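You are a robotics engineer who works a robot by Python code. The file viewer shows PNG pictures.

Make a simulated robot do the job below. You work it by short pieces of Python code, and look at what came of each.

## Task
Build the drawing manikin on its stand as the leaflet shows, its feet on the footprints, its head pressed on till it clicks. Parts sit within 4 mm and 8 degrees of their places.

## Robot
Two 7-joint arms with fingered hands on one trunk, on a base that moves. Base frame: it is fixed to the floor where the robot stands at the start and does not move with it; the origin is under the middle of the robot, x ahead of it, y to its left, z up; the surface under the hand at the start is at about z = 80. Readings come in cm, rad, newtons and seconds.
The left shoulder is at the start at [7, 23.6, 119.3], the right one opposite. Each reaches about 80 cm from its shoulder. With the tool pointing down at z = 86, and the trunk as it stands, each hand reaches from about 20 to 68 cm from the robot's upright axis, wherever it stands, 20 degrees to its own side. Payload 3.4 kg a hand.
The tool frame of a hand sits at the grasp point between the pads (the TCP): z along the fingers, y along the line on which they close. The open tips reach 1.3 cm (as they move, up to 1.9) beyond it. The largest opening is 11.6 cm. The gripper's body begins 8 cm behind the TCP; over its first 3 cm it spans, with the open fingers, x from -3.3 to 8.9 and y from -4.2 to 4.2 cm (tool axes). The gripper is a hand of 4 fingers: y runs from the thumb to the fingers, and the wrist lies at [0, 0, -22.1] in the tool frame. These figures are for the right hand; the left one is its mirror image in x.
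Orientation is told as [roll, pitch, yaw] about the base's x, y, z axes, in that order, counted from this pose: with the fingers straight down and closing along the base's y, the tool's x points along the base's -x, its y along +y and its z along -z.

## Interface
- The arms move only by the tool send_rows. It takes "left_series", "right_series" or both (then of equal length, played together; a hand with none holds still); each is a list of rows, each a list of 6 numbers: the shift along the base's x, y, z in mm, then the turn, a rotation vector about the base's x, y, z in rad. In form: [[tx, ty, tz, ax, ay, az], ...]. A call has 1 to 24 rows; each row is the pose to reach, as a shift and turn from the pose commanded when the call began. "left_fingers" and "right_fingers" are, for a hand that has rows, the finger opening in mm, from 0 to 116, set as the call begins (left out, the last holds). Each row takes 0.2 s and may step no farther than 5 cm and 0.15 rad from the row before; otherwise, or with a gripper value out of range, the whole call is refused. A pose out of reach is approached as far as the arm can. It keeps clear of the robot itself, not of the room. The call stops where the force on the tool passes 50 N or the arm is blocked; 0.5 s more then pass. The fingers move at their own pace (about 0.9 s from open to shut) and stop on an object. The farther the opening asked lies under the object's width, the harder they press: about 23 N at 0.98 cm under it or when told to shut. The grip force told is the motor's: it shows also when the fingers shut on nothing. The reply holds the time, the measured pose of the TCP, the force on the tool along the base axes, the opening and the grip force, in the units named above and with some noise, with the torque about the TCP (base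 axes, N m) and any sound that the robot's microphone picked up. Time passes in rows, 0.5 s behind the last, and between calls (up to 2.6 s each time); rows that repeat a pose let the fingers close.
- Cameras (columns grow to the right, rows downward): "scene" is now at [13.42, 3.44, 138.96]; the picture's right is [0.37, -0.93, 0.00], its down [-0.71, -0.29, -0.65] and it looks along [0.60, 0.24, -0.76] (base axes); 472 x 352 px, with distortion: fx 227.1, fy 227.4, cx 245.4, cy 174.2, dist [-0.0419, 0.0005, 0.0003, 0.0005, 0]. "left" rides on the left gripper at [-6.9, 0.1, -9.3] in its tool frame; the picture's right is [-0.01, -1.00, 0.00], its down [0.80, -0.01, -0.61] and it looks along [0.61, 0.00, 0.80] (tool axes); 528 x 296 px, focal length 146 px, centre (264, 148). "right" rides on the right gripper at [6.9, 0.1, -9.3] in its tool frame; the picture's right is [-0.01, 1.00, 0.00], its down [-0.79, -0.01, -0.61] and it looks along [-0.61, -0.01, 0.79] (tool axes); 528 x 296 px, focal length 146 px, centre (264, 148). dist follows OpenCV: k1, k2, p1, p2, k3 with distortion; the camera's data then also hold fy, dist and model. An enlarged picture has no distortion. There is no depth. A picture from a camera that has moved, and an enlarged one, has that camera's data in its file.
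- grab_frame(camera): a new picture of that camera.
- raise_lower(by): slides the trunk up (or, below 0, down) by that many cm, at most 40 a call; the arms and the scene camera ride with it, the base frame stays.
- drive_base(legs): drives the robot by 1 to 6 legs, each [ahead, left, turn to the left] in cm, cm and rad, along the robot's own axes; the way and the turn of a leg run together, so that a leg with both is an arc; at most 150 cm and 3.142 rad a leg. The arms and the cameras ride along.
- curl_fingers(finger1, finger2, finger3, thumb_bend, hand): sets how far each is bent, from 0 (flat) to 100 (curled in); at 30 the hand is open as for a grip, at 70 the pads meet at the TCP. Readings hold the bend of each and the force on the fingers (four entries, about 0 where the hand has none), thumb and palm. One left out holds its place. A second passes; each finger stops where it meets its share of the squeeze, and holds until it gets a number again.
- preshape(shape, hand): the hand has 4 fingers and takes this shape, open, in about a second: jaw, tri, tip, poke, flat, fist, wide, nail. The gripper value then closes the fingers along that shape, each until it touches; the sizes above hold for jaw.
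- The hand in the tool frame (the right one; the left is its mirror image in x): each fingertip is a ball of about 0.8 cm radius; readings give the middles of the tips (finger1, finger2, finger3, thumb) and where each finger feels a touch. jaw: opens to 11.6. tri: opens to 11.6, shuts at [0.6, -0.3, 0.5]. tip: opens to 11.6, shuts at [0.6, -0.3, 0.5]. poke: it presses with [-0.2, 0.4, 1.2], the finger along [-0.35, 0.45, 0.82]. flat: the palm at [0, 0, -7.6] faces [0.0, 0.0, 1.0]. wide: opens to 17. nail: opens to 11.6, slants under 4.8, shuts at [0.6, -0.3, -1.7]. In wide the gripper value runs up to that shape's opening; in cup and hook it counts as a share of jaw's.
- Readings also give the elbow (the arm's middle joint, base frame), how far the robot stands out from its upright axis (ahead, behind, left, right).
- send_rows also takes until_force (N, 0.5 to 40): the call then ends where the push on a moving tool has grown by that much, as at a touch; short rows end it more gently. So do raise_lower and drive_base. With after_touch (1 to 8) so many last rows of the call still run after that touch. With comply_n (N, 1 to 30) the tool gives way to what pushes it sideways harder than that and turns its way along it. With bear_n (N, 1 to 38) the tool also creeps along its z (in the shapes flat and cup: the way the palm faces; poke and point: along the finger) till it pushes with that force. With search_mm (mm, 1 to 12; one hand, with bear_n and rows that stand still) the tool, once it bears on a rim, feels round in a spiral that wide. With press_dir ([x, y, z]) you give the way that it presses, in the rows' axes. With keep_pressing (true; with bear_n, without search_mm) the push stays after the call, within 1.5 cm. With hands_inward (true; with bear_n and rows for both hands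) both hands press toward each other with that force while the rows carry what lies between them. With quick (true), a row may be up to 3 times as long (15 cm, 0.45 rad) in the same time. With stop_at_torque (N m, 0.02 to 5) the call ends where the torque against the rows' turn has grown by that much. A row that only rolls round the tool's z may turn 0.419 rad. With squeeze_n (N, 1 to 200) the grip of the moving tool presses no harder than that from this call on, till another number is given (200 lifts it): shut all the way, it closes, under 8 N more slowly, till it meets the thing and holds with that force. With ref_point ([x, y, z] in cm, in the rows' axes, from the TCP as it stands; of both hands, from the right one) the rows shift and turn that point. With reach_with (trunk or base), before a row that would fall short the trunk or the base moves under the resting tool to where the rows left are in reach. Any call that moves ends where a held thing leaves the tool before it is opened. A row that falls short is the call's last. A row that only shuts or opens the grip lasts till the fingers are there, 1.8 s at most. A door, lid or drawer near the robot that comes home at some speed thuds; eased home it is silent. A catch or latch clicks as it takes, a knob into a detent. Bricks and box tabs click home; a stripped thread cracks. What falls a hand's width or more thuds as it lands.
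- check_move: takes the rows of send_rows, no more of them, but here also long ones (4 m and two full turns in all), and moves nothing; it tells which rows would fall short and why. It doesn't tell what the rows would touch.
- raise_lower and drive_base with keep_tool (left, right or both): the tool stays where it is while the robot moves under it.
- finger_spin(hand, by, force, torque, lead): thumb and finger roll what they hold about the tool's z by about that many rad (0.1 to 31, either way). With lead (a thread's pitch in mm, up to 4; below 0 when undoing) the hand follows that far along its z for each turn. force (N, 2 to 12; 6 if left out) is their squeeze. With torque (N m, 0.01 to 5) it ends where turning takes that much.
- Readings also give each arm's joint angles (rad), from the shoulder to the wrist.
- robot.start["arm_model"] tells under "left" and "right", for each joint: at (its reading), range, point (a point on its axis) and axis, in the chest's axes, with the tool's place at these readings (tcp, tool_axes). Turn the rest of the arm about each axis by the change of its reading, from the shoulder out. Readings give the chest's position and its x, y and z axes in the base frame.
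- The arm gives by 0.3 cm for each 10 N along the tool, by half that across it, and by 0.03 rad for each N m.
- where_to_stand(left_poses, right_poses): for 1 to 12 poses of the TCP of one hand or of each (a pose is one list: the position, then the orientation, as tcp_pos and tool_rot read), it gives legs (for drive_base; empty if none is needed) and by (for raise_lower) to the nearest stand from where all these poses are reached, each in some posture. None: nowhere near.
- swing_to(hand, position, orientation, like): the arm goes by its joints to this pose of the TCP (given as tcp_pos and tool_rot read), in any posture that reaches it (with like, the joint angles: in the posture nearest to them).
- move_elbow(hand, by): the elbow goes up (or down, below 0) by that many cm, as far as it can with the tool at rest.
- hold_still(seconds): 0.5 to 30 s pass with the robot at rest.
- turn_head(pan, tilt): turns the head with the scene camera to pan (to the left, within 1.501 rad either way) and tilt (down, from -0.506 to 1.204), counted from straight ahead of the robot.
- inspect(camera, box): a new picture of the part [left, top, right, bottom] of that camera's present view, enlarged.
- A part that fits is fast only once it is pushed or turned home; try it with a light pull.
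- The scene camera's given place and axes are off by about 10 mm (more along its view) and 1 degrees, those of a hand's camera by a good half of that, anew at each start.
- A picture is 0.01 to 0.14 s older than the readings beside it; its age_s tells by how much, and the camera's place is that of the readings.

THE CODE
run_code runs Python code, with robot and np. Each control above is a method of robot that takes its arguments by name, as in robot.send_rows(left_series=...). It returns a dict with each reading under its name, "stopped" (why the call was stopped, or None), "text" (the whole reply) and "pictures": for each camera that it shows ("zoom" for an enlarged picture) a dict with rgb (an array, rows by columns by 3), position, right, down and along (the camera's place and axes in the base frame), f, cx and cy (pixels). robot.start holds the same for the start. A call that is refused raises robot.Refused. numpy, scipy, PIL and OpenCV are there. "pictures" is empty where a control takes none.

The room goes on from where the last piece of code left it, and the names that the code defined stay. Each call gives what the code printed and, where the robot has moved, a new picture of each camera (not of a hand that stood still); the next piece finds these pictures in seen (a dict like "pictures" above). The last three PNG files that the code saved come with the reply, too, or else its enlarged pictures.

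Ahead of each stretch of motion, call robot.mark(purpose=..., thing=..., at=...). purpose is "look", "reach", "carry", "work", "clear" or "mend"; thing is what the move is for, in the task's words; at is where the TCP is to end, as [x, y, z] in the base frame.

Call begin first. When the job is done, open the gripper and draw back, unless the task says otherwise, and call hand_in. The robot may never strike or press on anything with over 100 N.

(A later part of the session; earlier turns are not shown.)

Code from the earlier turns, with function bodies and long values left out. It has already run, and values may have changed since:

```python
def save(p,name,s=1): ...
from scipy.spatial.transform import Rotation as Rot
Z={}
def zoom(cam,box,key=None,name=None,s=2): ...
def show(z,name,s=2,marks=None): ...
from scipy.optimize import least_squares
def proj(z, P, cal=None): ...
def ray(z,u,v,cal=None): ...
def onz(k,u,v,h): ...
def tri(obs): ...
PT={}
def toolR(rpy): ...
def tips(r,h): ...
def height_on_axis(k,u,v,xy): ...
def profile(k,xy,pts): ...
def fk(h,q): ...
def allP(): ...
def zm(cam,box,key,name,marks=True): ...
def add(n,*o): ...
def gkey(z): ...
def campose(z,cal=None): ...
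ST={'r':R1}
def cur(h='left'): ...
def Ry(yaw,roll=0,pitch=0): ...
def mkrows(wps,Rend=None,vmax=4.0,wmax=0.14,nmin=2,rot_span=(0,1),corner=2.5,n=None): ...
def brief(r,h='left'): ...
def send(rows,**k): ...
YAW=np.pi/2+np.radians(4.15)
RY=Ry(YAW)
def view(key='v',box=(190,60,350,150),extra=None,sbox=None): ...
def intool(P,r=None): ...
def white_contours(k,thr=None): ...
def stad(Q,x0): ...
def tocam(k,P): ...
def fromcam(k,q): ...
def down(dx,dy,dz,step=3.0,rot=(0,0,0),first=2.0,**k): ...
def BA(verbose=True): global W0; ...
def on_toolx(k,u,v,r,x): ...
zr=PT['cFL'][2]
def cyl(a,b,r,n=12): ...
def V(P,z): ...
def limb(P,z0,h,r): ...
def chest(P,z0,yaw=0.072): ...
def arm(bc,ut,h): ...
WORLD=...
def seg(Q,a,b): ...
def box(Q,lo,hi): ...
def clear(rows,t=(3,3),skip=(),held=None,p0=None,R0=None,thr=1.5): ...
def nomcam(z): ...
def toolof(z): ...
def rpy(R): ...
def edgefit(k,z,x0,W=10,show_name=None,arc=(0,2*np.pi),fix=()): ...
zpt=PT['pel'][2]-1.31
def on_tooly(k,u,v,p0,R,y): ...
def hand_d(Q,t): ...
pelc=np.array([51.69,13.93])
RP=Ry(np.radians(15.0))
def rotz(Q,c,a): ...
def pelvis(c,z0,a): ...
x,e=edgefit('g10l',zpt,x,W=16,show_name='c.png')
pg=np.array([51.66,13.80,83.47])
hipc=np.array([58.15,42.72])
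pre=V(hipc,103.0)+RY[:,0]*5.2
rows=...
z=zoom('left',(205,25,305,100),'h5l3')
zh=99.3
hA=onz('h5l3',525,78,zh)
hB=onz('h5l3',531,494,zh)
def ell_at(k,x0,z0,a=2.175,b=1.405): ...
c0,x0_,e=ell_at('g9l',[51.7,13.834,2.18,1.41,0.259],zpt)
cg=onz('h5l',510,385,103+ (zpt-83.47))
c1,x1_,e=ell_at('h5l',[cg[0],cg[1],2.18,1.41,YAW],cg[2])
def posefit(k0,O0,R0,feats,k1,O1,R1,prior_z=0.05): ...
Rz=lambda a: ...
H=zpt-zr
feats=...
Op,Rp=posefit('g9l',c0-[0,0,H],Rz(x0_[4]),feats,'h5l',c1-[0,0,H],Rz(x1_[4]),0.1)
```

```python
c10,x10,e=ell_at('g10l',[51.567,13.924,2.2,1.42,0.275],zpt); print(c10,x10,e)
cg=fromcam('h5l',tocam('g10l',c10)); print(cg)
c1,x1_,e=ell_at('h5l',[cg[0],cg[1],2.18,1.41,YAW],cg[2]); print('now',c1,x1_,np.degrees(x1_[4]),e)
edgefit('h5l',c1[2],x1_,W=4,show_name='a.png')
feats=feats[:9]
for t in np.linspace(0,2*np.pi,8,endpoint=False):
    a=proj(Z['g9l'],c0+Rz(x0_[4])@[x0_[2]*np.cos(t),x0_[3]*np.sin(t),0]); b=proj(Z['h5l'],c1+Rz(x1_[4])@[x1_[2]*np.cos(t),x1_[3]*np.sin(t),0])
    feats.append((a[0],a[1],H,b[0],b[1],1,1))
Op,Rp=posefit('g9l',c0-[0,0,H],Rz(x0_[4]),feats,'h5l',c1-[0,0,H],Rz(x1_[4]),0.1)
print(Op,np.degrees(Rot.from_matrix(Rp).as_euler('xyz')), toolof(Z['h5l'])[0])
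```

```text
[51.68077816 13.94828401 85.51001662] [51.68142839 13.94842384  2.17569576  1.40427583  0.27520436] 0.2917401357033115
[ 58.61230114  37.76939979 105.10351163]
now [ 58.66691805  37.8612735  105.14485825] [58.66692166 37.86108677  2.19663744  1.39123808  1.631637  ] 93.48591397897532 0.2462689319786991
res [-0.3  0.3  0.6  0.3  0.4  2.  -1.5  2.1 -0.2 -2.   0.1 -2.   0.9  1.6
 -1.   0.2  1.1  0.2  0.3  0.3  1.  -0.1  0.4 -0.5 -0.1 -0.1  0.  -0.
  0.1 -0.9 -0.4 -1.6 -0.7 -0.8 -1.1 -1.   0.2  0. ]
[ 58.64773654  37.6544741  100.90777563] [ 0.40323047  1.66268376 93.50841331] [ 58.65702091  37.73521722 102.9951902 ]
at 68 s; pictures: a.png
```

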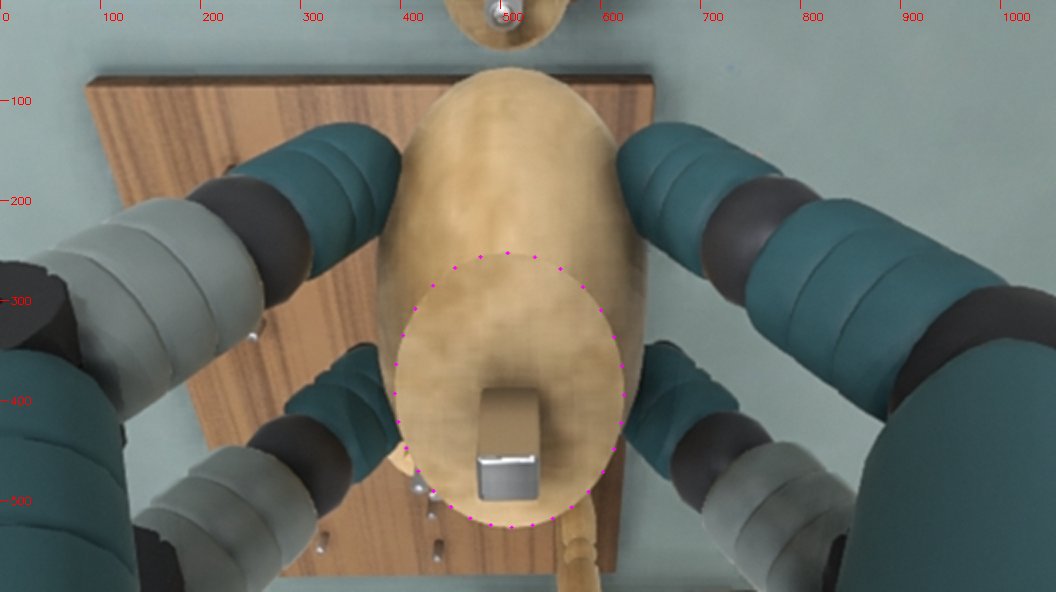

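```python
def rows_ref(path,rv,n_rot=None):
    n=len(path); n_rot=n_rot or n
    return [[*(np.array(p)*10),*(np.array(rv)*min(1,(i+1)/n_rot))] for i,p in enumerate(path)]
tg=(hA+hB)/2; rv=Rot.from_matrix(Rz(np.radians(93.4))@Rp.T).as_rotvec(); print(rv)
d=V(tg,zh+0.6)-Op; print(d)
ref=Op-toolof(Z['h5l'])[0]
path=[[d[0]*s,d[1]*s,d[2]*w] for s,w in [(0.1,0),(0.35,0.05),(0.65,0.2),(0.9,0.5),(1,0.85),(1,1)]]
r=send(rows_ref(path,rv,4),ref_point=ref.tolist())
view('h6',extra=[hA,hB],box=(175,45,345,190))
```

```text
[ 0.02939047 -0.00527599 -0.00178991]
[-0.5208055   5.04037382 -1.00777563]
t 69.1 stop: None | pos [57.9, 42.51, 101.89] rot [-0.005, -0.032, 1.64] F [-0.9, -0.3, -1.3] T [0.01, 0.0, 0.04] gap 3.03 grip 11.5
  tips [[-1.95, 2.17, 0.39], [1.87, 2.24, 0.38], [1.83, -2.27, 0.39], [-1.85, -2.06, 0.38]] ff [10.0, 10.0, 10.4, 0.0, 9.9, 0.1] q [1.279, 1.682, -1.14, 1.747, -1.546, 1.719, 0.639] elbow [30.7, 55.53, 120.13]
  > left_touch: [[-1.56, 1.63, 0.46], [1.68, 1.74, 0.36], [1.63, -1.75, 0.41], [-1.57, -1.74, 0.51]]
  > left joints allow a turn about the tool's z of: [3.491, -2.269]
at 69 s; pictures: scene, left, a.png, b.png
```

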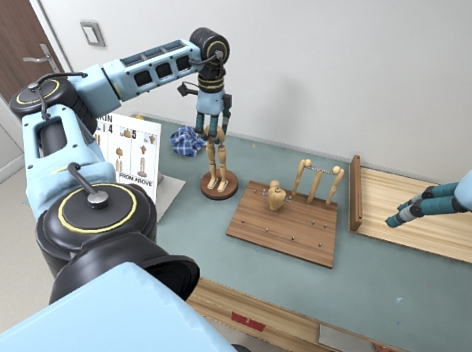

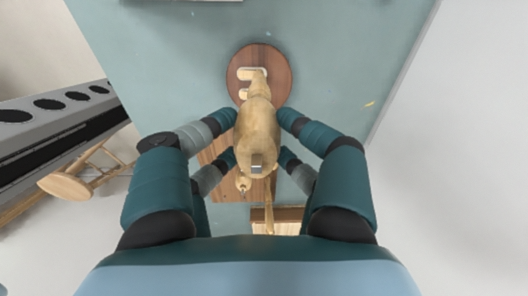

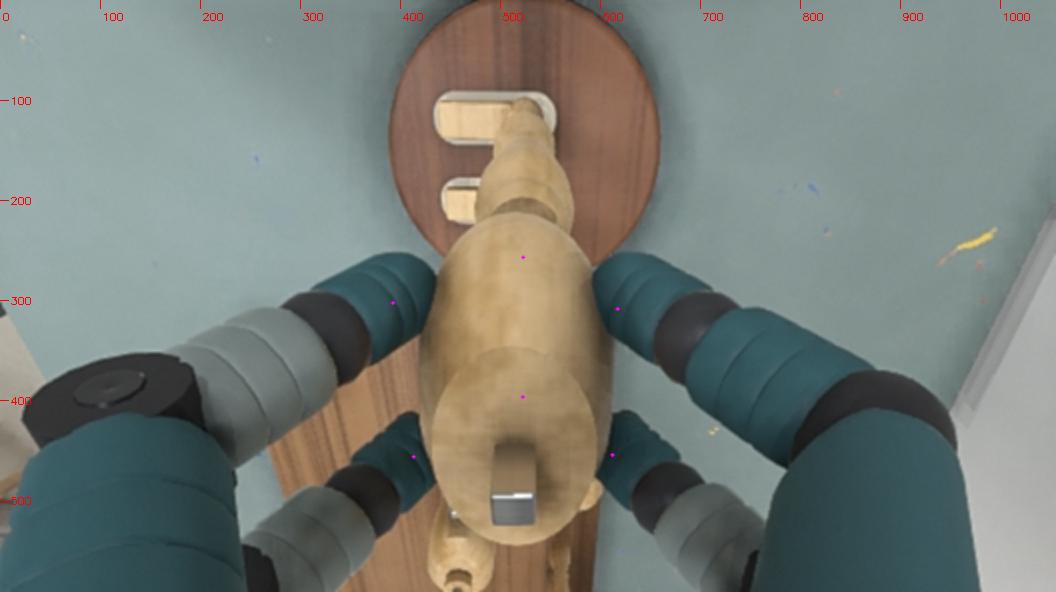

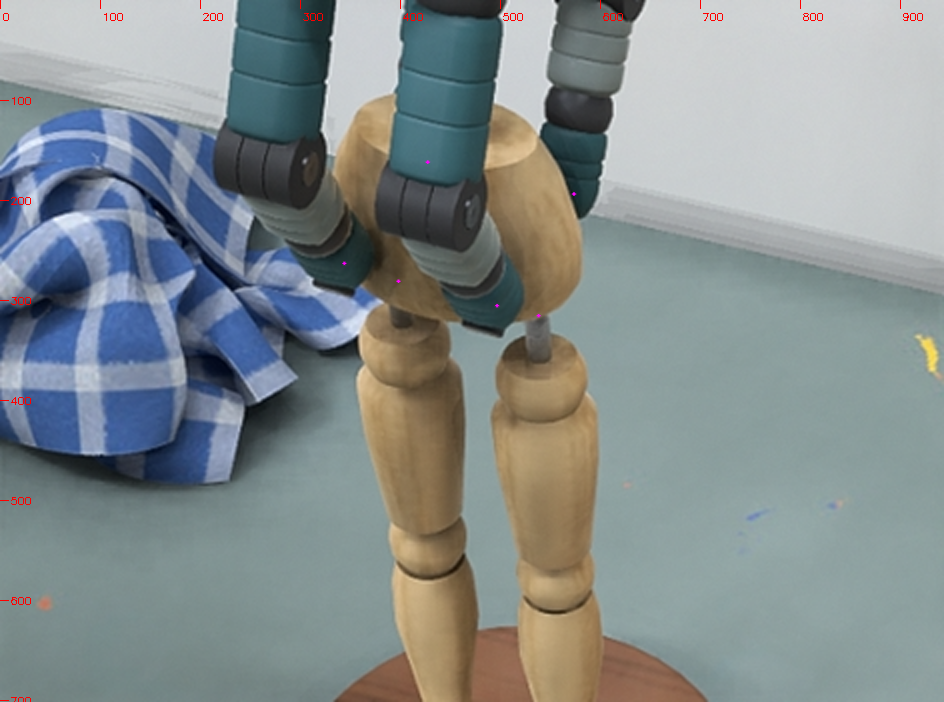

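```python
print(toolof(Z['h6l'])[0], rpy(toolof(Z['h6l'])[1]))
def carry(k0,k1,O,R):
    p0,R0=campose(Z[k0]); p1,R1=campose(Z[k1]); M=R1@R0.T; return p1+M@(O-p0),M@R
O2,R2_=carry('h5l','h6l',Op,Rp); print('pelvis',O2,np.degrees(Rot.from_matrix(R2_).as_euler('xyz')),'target',tg)
z=zoom('left',(215,55,303,104),'h6l3')
t=np.linspace(0,2*np.pi,24,endpoint=False)
ring=lambda c,r,r2=None,a=0: c+np.c_[r*np.cos(t),(r2 or r)*np.sin(t),0*t]@Rz(a).T
M=np.vstack([ring(hA-[0,0,1.3+2.1],1.29),ring(V(PT['pA'],82.2),0.3),ring(hA-[0,0,1.3+0.75],1.1)])
show(z,'a.png',marks=proj(z,M)/2-0.5)
z=zoom('scene',(185,115,245,160),'h6s2')
M=np.vstack([ring(O2+R2_@[0,0,H],2.175,1.405,np.radians(93.4)),ring(O2+R2_@[0,0,1.5],3.1,2.0,np.radians(93.4)),hA-[0,0,1.3],hB-[0,0,1.3],hB])
show(z,'b.png',marks=proj(z,M)/2-0.5)
z=Z['s12']; M=np.vstack([ring(V(pelc,zpt),2.175,1.405,0.262),ring(V(pelc,zr+1.5),3.1,2.0,0.262)]); show(z,'c.png',marks=proj(z,M)/2-0.5)
```

```text
[ 58.01894393  42.7768746  102.01445087] [-0.0046376  -0.03505442  1.64181301]
pelvis [58.02832525 42.76034458 99.92554112] [-2.14365611e-01 -6.38706314e-02  9.36555298e+01] target [58.12693105 42.69484792 99.3       ]
at 69 s; pictures: a.png, b.png, c.png
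```

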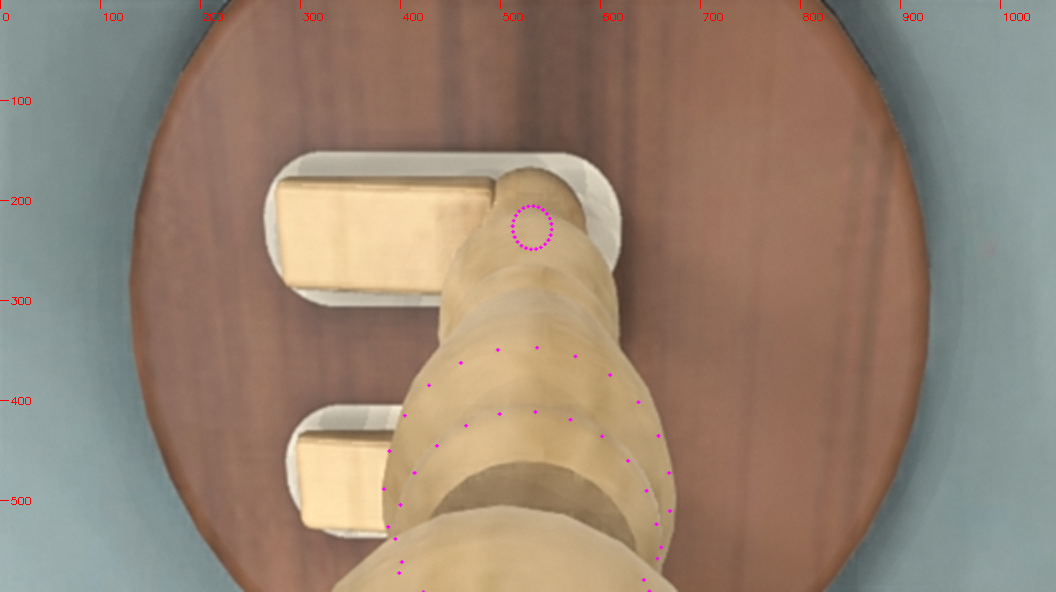

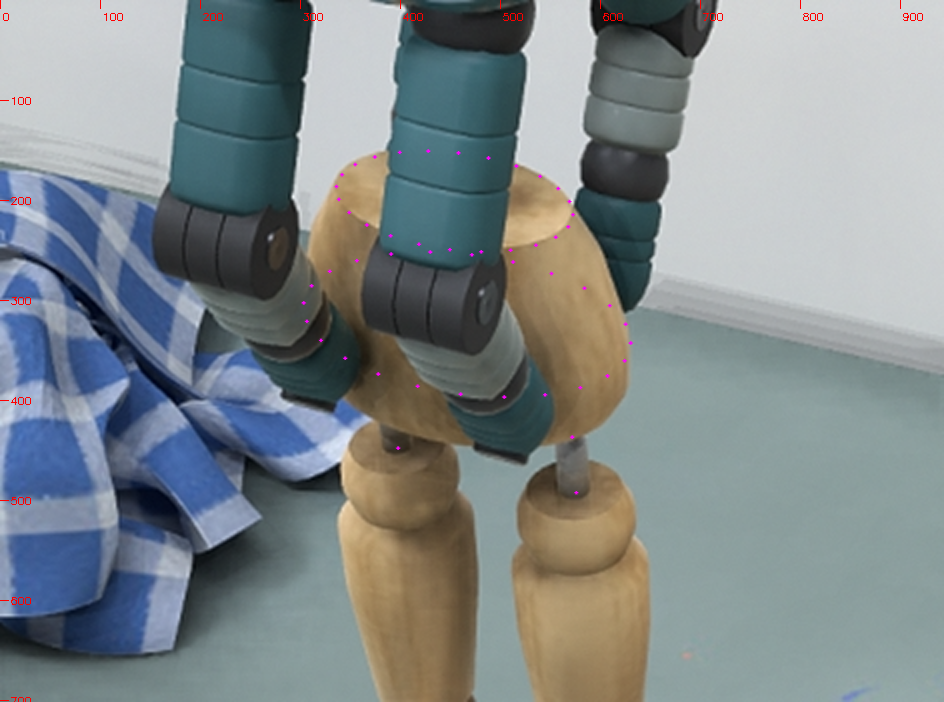

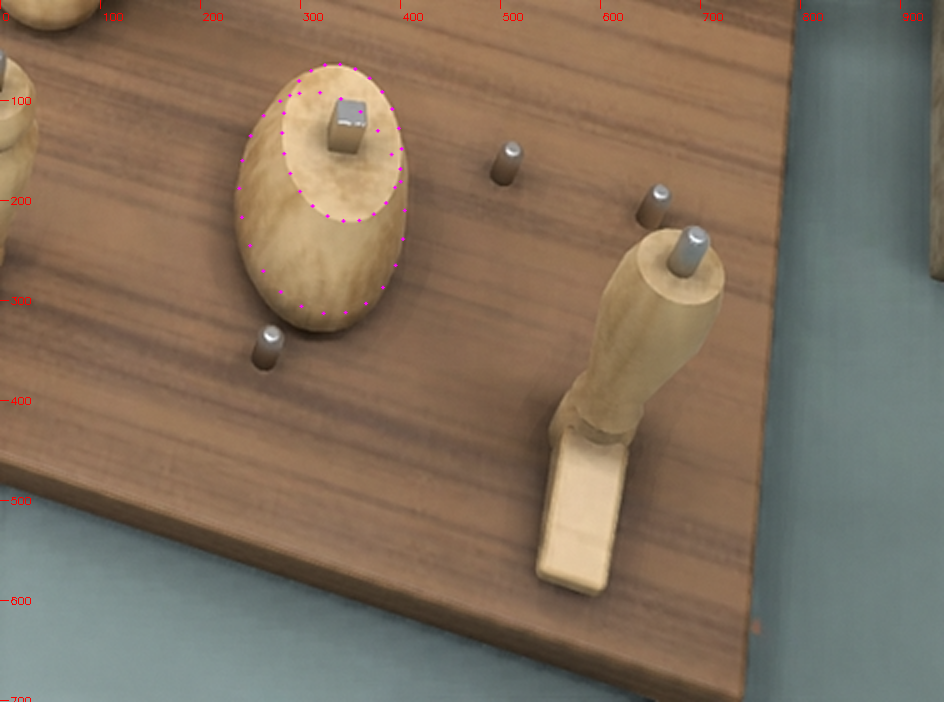

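```python
r=down(1.1,-0.65,23,first=1.5,until_force=4)
view('i5',extra=[hA,hB],box=(175,45,345,190))
```

```text
t 71.7 stop: stopped in row 9 (left hand): the force on the tool changed by as much as was asked; the commanded pose now lies on the row's line, as far along as the tool got | pos [58.24, 42.65, 99.94] rot [-0.003, -0.036, 1.641] F [-0.3, 0.1, 1.0] T [0.01, 0.03, 0.0] gap 3.06 grip 14.3
  tips [[-1.95, 2.17, 0.39], [1.99, 2.1, 0.37], [1.91, -2.14, 0.36], [-1.85, -2.06, 0.38]] ff [12.9, 12.9, 13.8, 0.1, 13.0, 0.0] q [1.244, 1.682, -1.169, 1.747, -1.553, 1.656, 0.641] elbow [30.78, 55.81, 119.89]
  > left_touch: [[-1.63, 1.62, 0.54], [1.55, 1.74, 0.44], [1.62, -1.73, 0.37], [-1.64, -1.66, 0.39]]
  > left joints allow a turn about the tool's z of: [3.491, -2.269]
  > stopped in row 9 (left hand): the force on the tool changed by as much as was asked; the commanded pose now lies on the row's line, as far along as the tool got
  moved [ 0.34  0.14 -1.95]
at 72 s; pictures: scene, left, a.png, b.png
```

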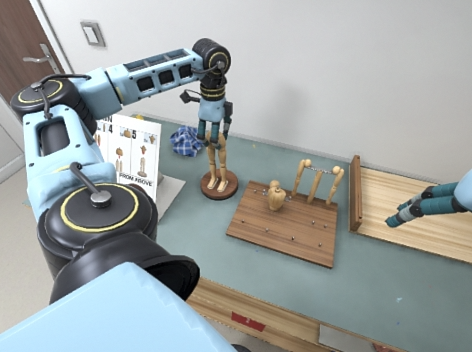

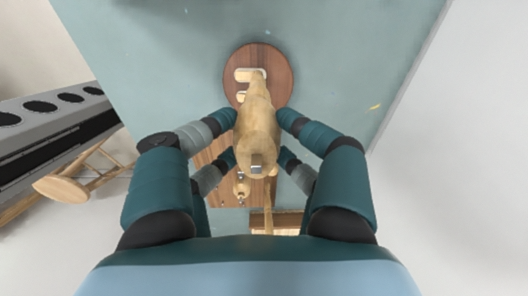

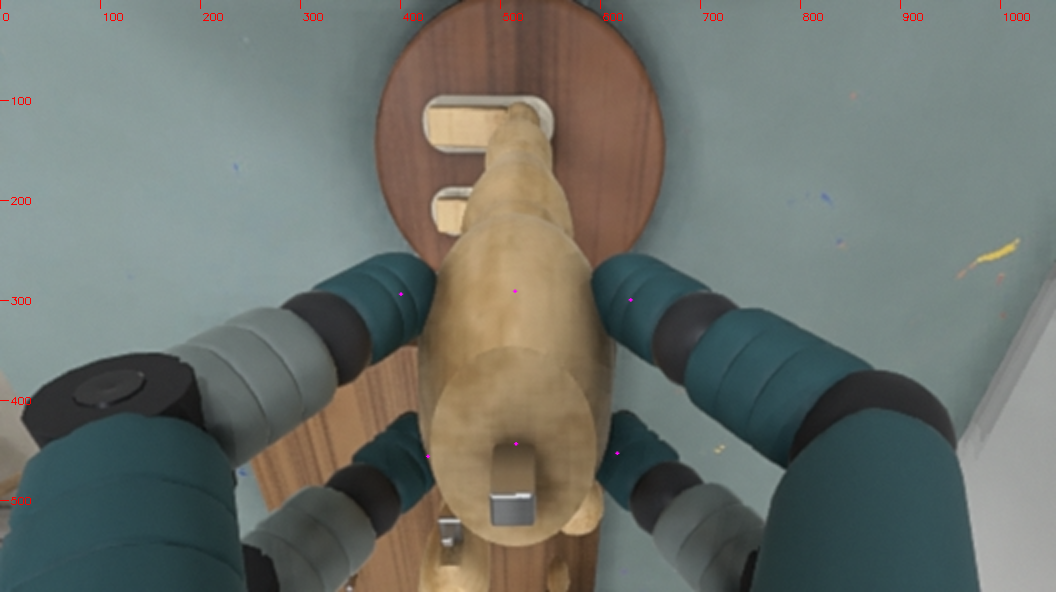

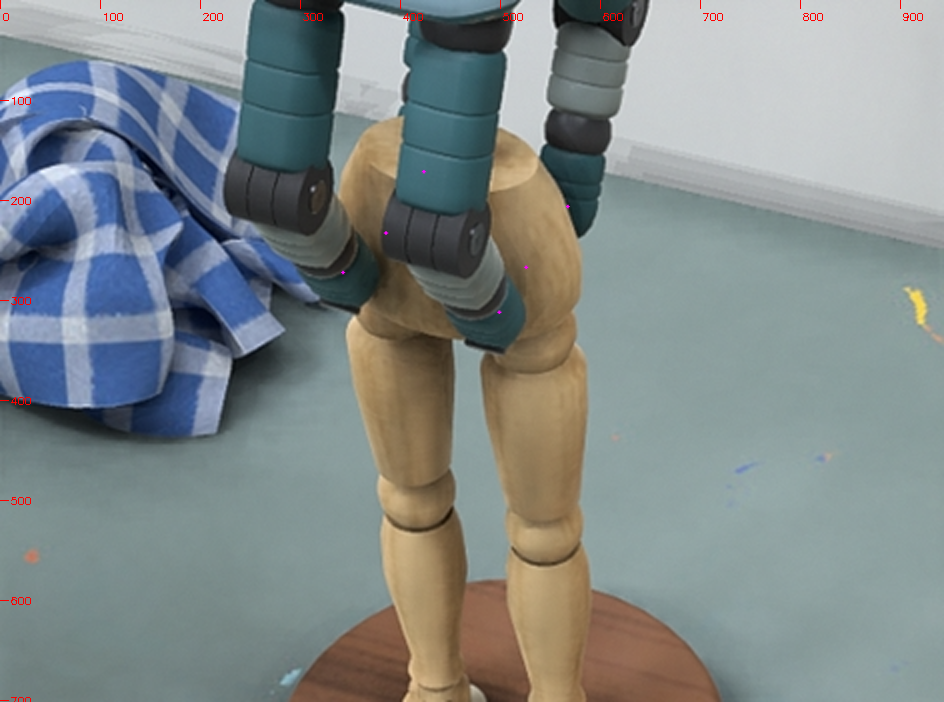

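```python
cc=(PT['chL']+PT['chR'])/2; print(cc,PT['neck'],np.degrees(np.arctan2(*(PT['chL']-PT['chR'])[1::-1])))
cc=(cc[:2]+PT['neck'][:2])/2; ach=np.radians(94.4)
M=np.vstack([ring(V(cc,zr+h),a,b,ach) for h,a,b in [(8.55,1.9,1.25),(7.4,2.75,1.8),(5.5,2.75,1.8)]])
show(Z['s17'],'a.png',marks=proj(Z['s17'],M)/2-0.5); show(Z['r6'],'b.png',marks=proj(Z['r6'],M)/2-0.5); show(Z['l4'],'c.png',marks=proj(Z['l4'],M)/2-0.5)
WORLD['pelvis']=pelvis(np.array([58.13,42.7]),97.95,np.radians(93.5))
p0=np.array([58.15,42.68,99.9]); RC=Ry(ach)
gC=V(cc,zr+6.4+0.45)
rows=[[0,0,0,0,0,0]]*2+mkrows([p0+[0,0,5],V(gC,99),gC],RC,vmax=3.8,corner=[2.4,5],rot_span=(0.1,0.6)); print(len(rows),gC)
print((np.array(rows)[:,:3]/10+cur()[0]).round(1).tolist()); clear(rows,t=(3.2,3.2))
```

```text
[55.74785045 22.23194335 88.8244003 ] [55.72046013 22.23225149 92.0596883 ] 94.41380487073978
15 [55.73415529 22.23209742 88.10709089]
[[58.2, 42.6, 99.9], [58.2, 42.6, 99.9], [58.2, 42.7, 100.5], [58.2, 42.7, 102.1], [58.0, 41.6, 104.4], [57.6, 38.2, 103.6], [57.2, 34.8, 102.6], [56.8, 31.4, 101.6], [56.4, 28.0, 100.7], [56.0, 24.7, 99.3], [55.8, 22.6, 96.5], [55.7, 22.2, 93.0], [55.7, 22.2, 90.3], [55.7, 22.2, 88.7], [55.7, 22.2, 88.1]]
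near: {('legA', 'f1'): (1.46, 1), ('legB', 'f2'): (1.35, 1), ('legB', 'f3'): (1.49, 0), ('pelvis', 'f1'): (0.52, 2), ('pelvis', 'th'): (0.69, 3), ('pelvis', 'f2'): (0.52, 0), ('pelvis', 'f3'): (0.73, 2), ('armL', 'f3'): (0.65, 14), ('chest', 'f1'): (0.91, 14), ('chest', 'th'): (0.81, 14), ('chest', 'f2'): (0.78, 13), ('chest', 'f3'): (0.94, 14)}
at 72 s; pictures: a.png, b.png, c.png
```

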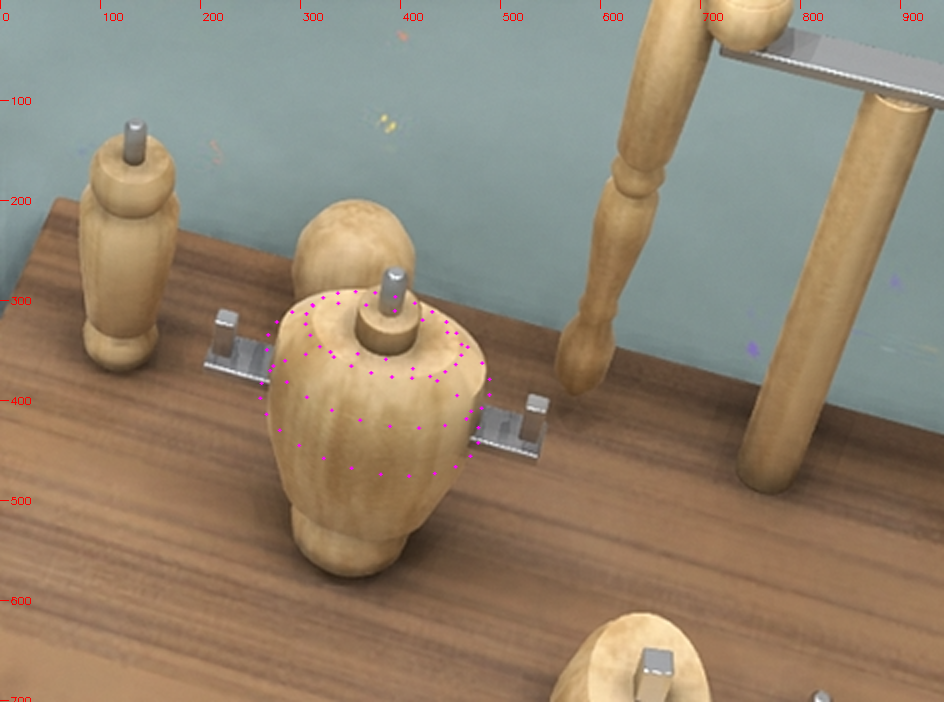

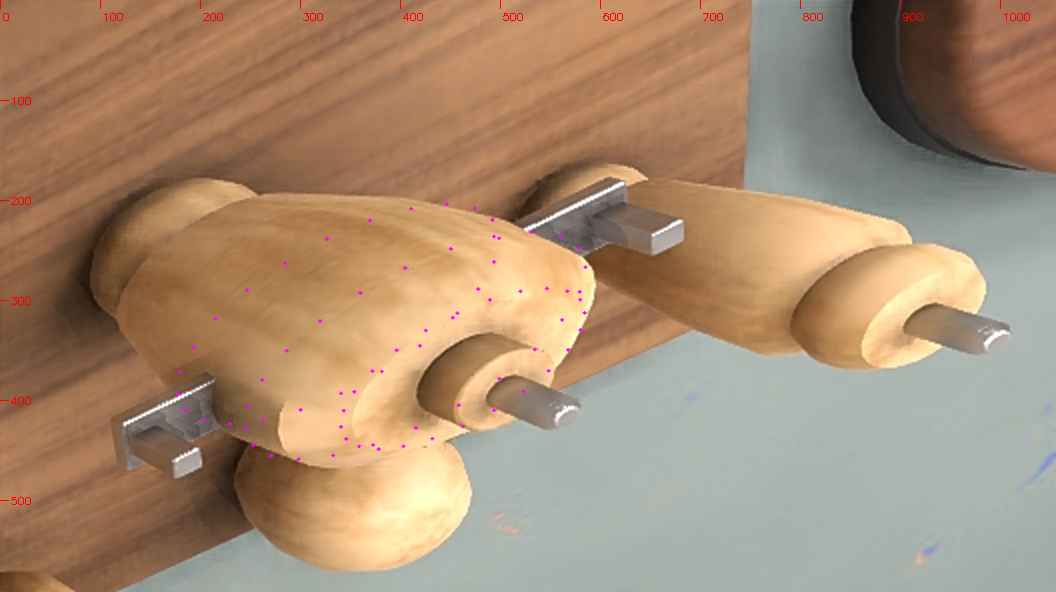

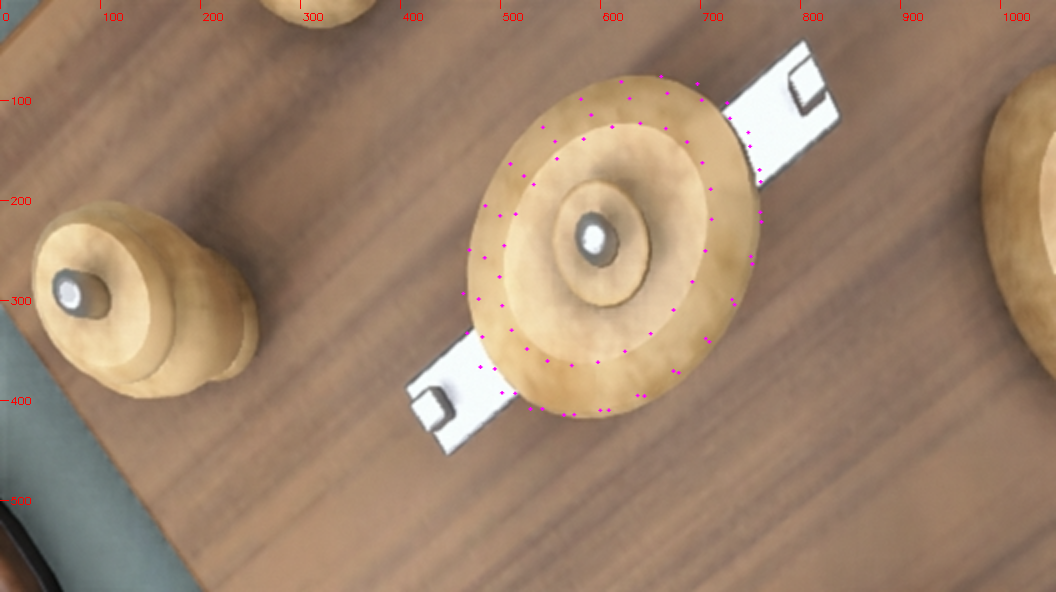

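```python
robot.mark(purpose='reach',thing='chest',at=gC.round(1).tolist())
rows=[[0,0,0,0,0,0]]*2+mkrows([cur()[0]+[0,0,5],V(gC,99)+(cur()[0]-p0),gC+(cur()[0]-p0)],RC,vmax=3.8,corner=[2.4,5],rot_span=(0.1,0.6))
r=send(rows,left_fingers=48)
E=[PT['neck'],PT['neckb'],PT['chL'],PT['chR']]
view('g11',extra=E,box=(165,55,355,235))
print(proj(Z['g11l'],E)); print(toolof(Z['g11l'])[0])
zoom('left',(212,60,300,125),'g11l2','c.png')
```

```text
t 75.8 stop: None | pos [55.8, 22.1, 87.98] rot [0.001, 0.003, 1.646] F [-0.4, 0.0, -0.5] T [0.01, 0.0, 0.01] gap 4.81 grip 0.1
  tips [[-1.91, 3.18, 0.43], [1.87, 3.13, 0.51], [1.91, -3.14, 0.38], [-1.91, -3.21, 0.47]] ff [0.0, 0.0, 0.0, 0.0, 0.0, 0.0] q [1.093, 1.211, -1.264, 1.836, -1.768, 1.471, 1.18] elbow [39.48, 47.87, 114.12]
  > left joints allow a turn about the tool's z of: [4.189, -1.745]
[[508.44421652 406.98235359]
 [510.60555301 358.87567452]
 [509.29675566 133.89952888]
 [517.98057578 407.11801851]]
[55.84528022 22.21800291 88.13323458]
at 76 s; pictures: scene, left, a.png, b.png, c.png
```

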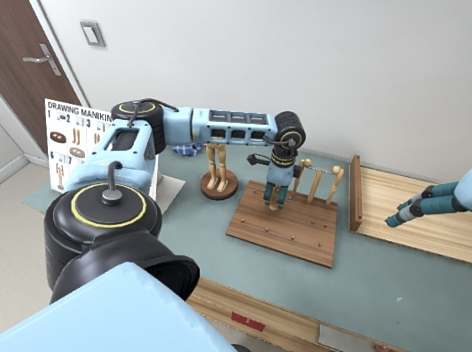

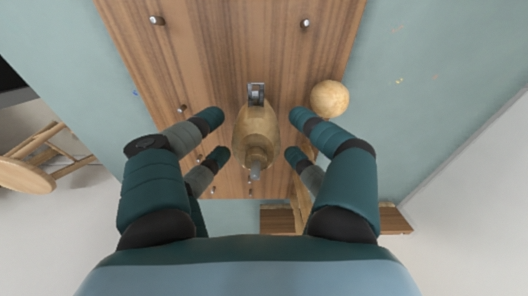

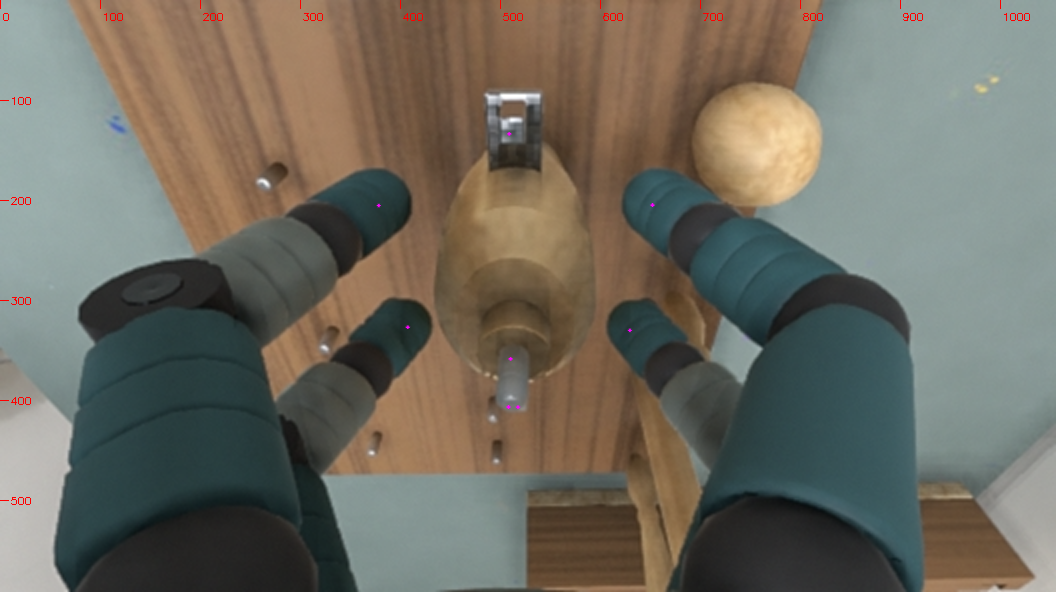

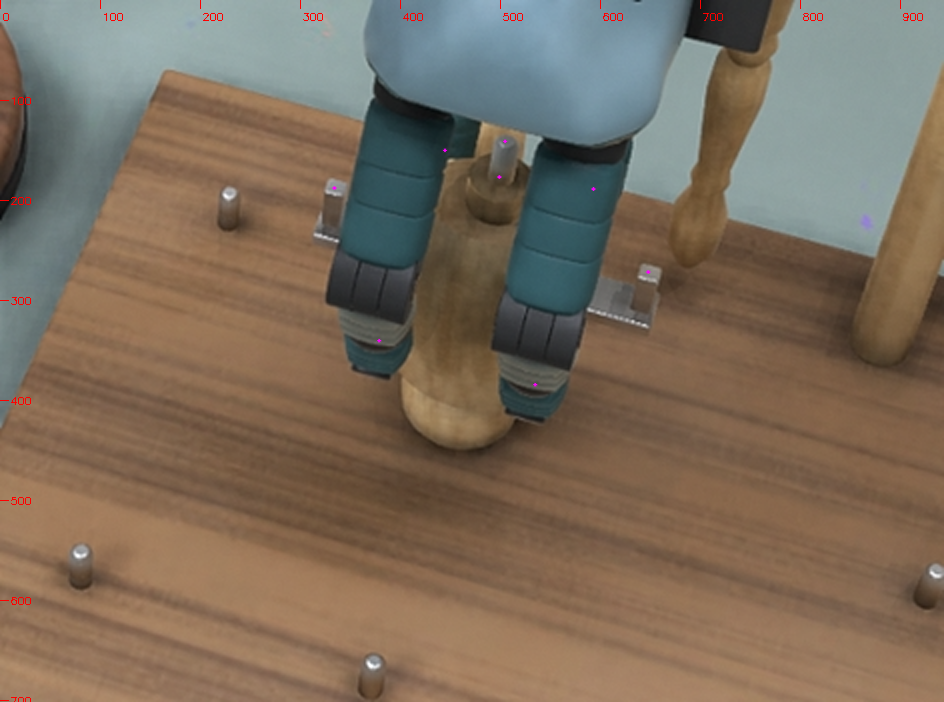

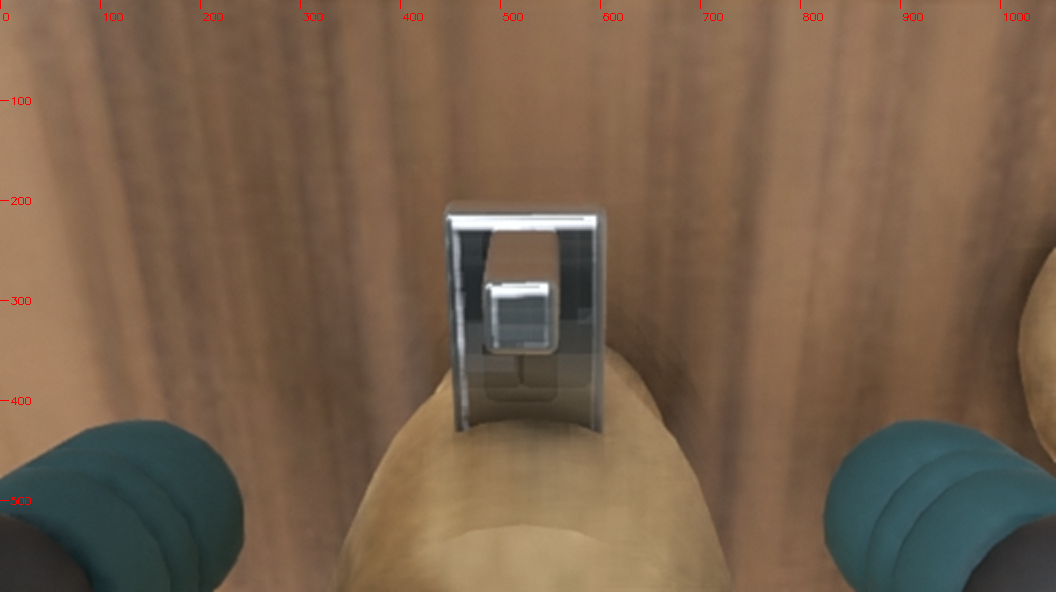

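```python
zoom('left',(212,130,300,190),'g11l3','a.png')
zoom('left',(290,70,378,125),'g11l4')
r=send([[0,0,0,0,0,0]]*2,left_fingers=18,squeeze_n=16)
zoom('left',(212,130,300,190),'g12l3','b.png'); zoom('left',(212,60,300,125),'g12l2','c.png')
```

```text
t 76.8 stop: None | pos [55.83, 22.12, 87.96] rot [0.001, 0.003, 1.646] F [-1.8, 0.2, -0.1] T [-0.01, 0.03, 0.01] gap 2.64 grip 13.9
  tips [[-1.91, 1.9, 0.42], [1.9, 1.87, 0.37], [2.0, -1.94, 0.35], [-1.96, -1.93, 0.29]] ff [11.3, 11.1, 10.5, 0.1, 11.0, 0.1] q [1.093, 1.213, -1.264, 1.834, -1.768, 1.47, 1.18] elbow [39.48, 47.87, 114.12]
  > left_mean force: [-0.04, -0.03, -0.01]
  > left_touch: [[-1.51, 1.48, 0.46], [1.48, 1.36, 0.37], [1.64, -1.51, 0.32], [-1.61, -1.38, 0.32]]
  > right_mean force: [-0.17, 0.18, -0.13]
  > left joints allow a turn about the tool's z of: [4.189, -1.745]
at 77 s; pictures: scene, left, a.png, b.png, c.png
```

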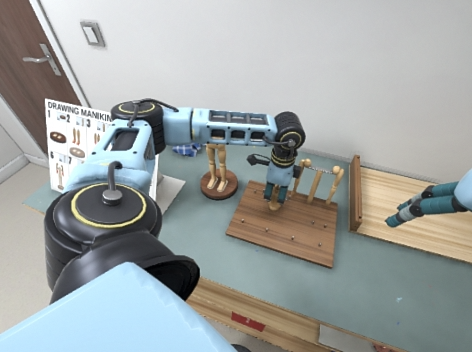

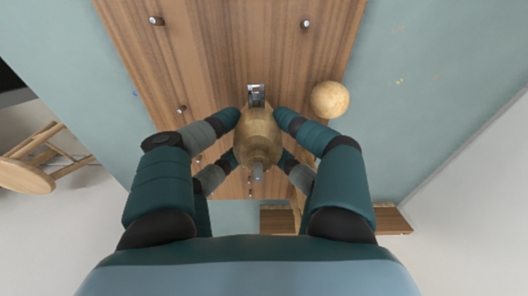

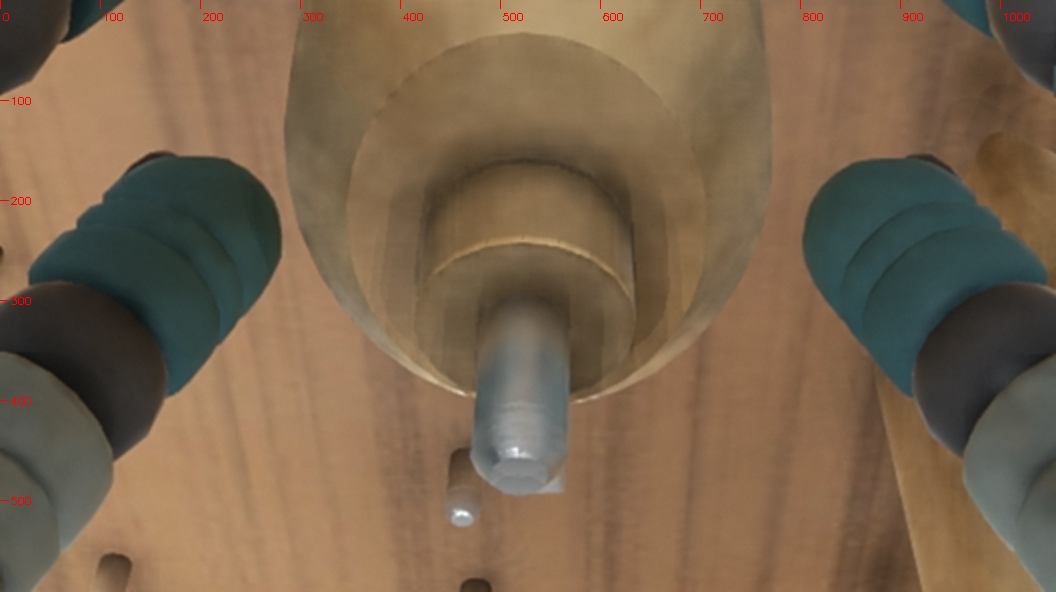

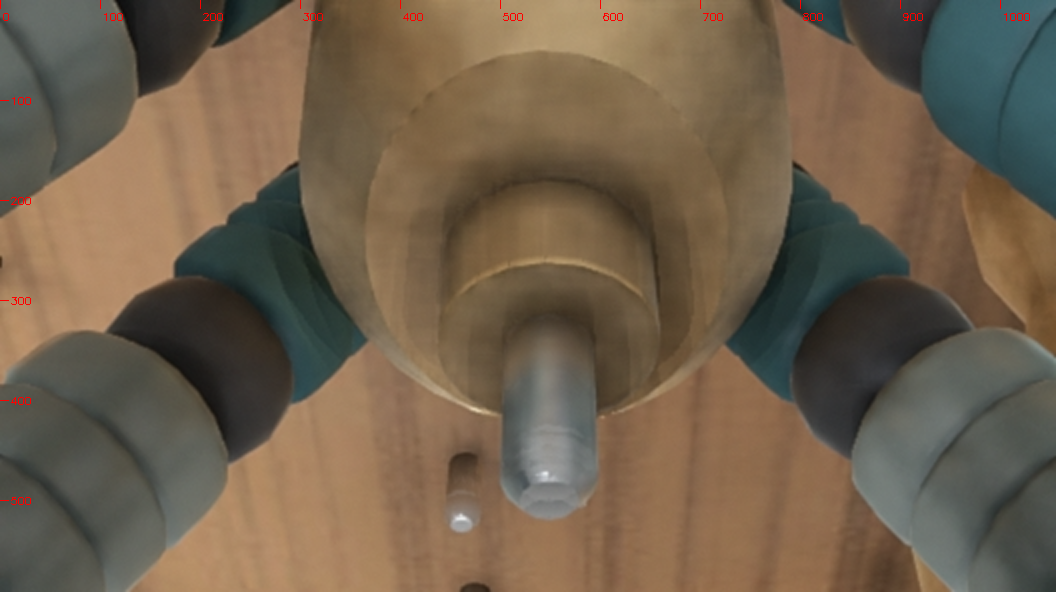

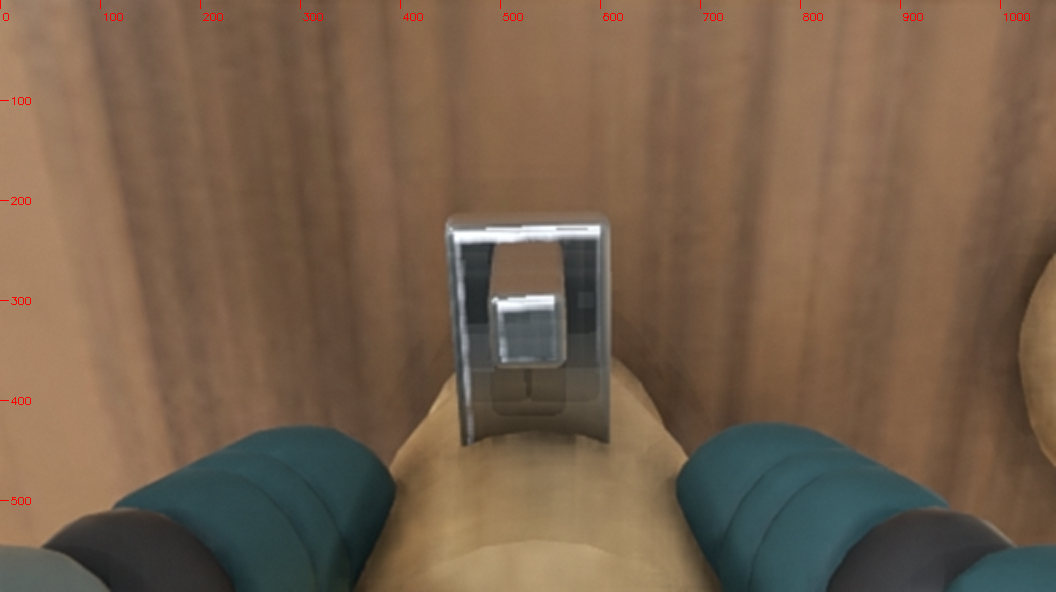

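```python
robot.mark(purpose='carry',thing='chest',at=[58.1,42.7,109.0])
r=robot.raise_lower(by=11); ST['r']=r; brief(r); print(r['chest position'])
WORLD.pop('chest',None)
pg=cur()[0]
pre=np.array([58.13,42.7,111.5])+RY[:,0]*4.5
rows=mkrows([V(pg+[0.6,4,0],110.5),pre],Ry(np.radians(93.6)),vmax=3.8,corner=[6]); print(len(rows))
print((np.array(rows)[:,:3]/10+pg).round(1).tolist())
clear(rows,t=(2.0,2.0),held=[([0,0,-1],[0,0,4.5],2.4),([-4,0,0],[4,0,0],0.8)])
r=send(rows)
pk=np.array([58.13,42.7,103.4])
view('h7',extra=[pk],box=(165,25,355,205))
zoom('left',(212,30,300,90),'h7l4','c.png')
```

```text
t 78.4 stop: None | pos [55.84, 22.19, 99.08] rot [-0.001, 0.003, 1.646] F [0.4, -0.4, -1.1] T [0.02, 0.03, -0.05] gap 2.63 grip 15.7
  tips [[-1.9, 1.81, 0.37], [1.9, 1.87, 0.37], [2.0, -1.94, 0.35], [-1.96, -1.93, 0.29]] ff [13.1, 13.3, 13.1, 0.1, 13.5, 0.0] q [1.075, 1.208, -1.251, 1.829, -1.775, 1.468, 1.176] elbow [39.34, 48.12, 124.91]
  > left_touch: [[-1.53, 1.45, 0.45], [1.53, 1.38, 0.36], [1.58, -1.56, 0.45], [-1.62, -1.52, 0.27]]
[0.62, 14.18, 130.02]
9
[[55.9, 22.4, 99.8], [56.0, 23.2, 101.9], [56.2, 24.3, 105.1], [56.4, 26.0, 108.1], [56.9, 28.7, 110.1], [57.4, 31.9, 111.0], [58.0, 35.2, 111.3], [58.3, 37.5, 111.4], [58.5, 38.2, 111.5]]
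near: {}
t 80.7 stop: None | pos [58.39, 38.16, 111.54] rot [0.001, 0.004, 1.636] F [-0.4, -0.1, 0.2] T [-0.03, 0.02, -0.02] gap 2.64 grip 16.1
  tips [[-1.9, 1.81, 0.37], [1.9, 1.87, 0.37], [2.0, -1.94, 0.35], [-1.96, -1.93, 0.29]] ff [14.0, 14.2, 13.6, 0.0, 13.9, 0.1] q [1.183, 1.606, -1.073, 1.775, -1.536, 1.67, 0.74] elbow [32.81, 54.71, 130.7]
  > left_touch: [[-1.52, 1.42, 0.46], [1.54, 1.4, 0.42], [1.57, -1.5, 0.46], [-1.67, -1.47, 0.31]]
  > left joints allow a turn about the tool's z of: [3.665, -2.269]
at 81 s; pictures: scene, right, left, a.png, b.png, c.png
```

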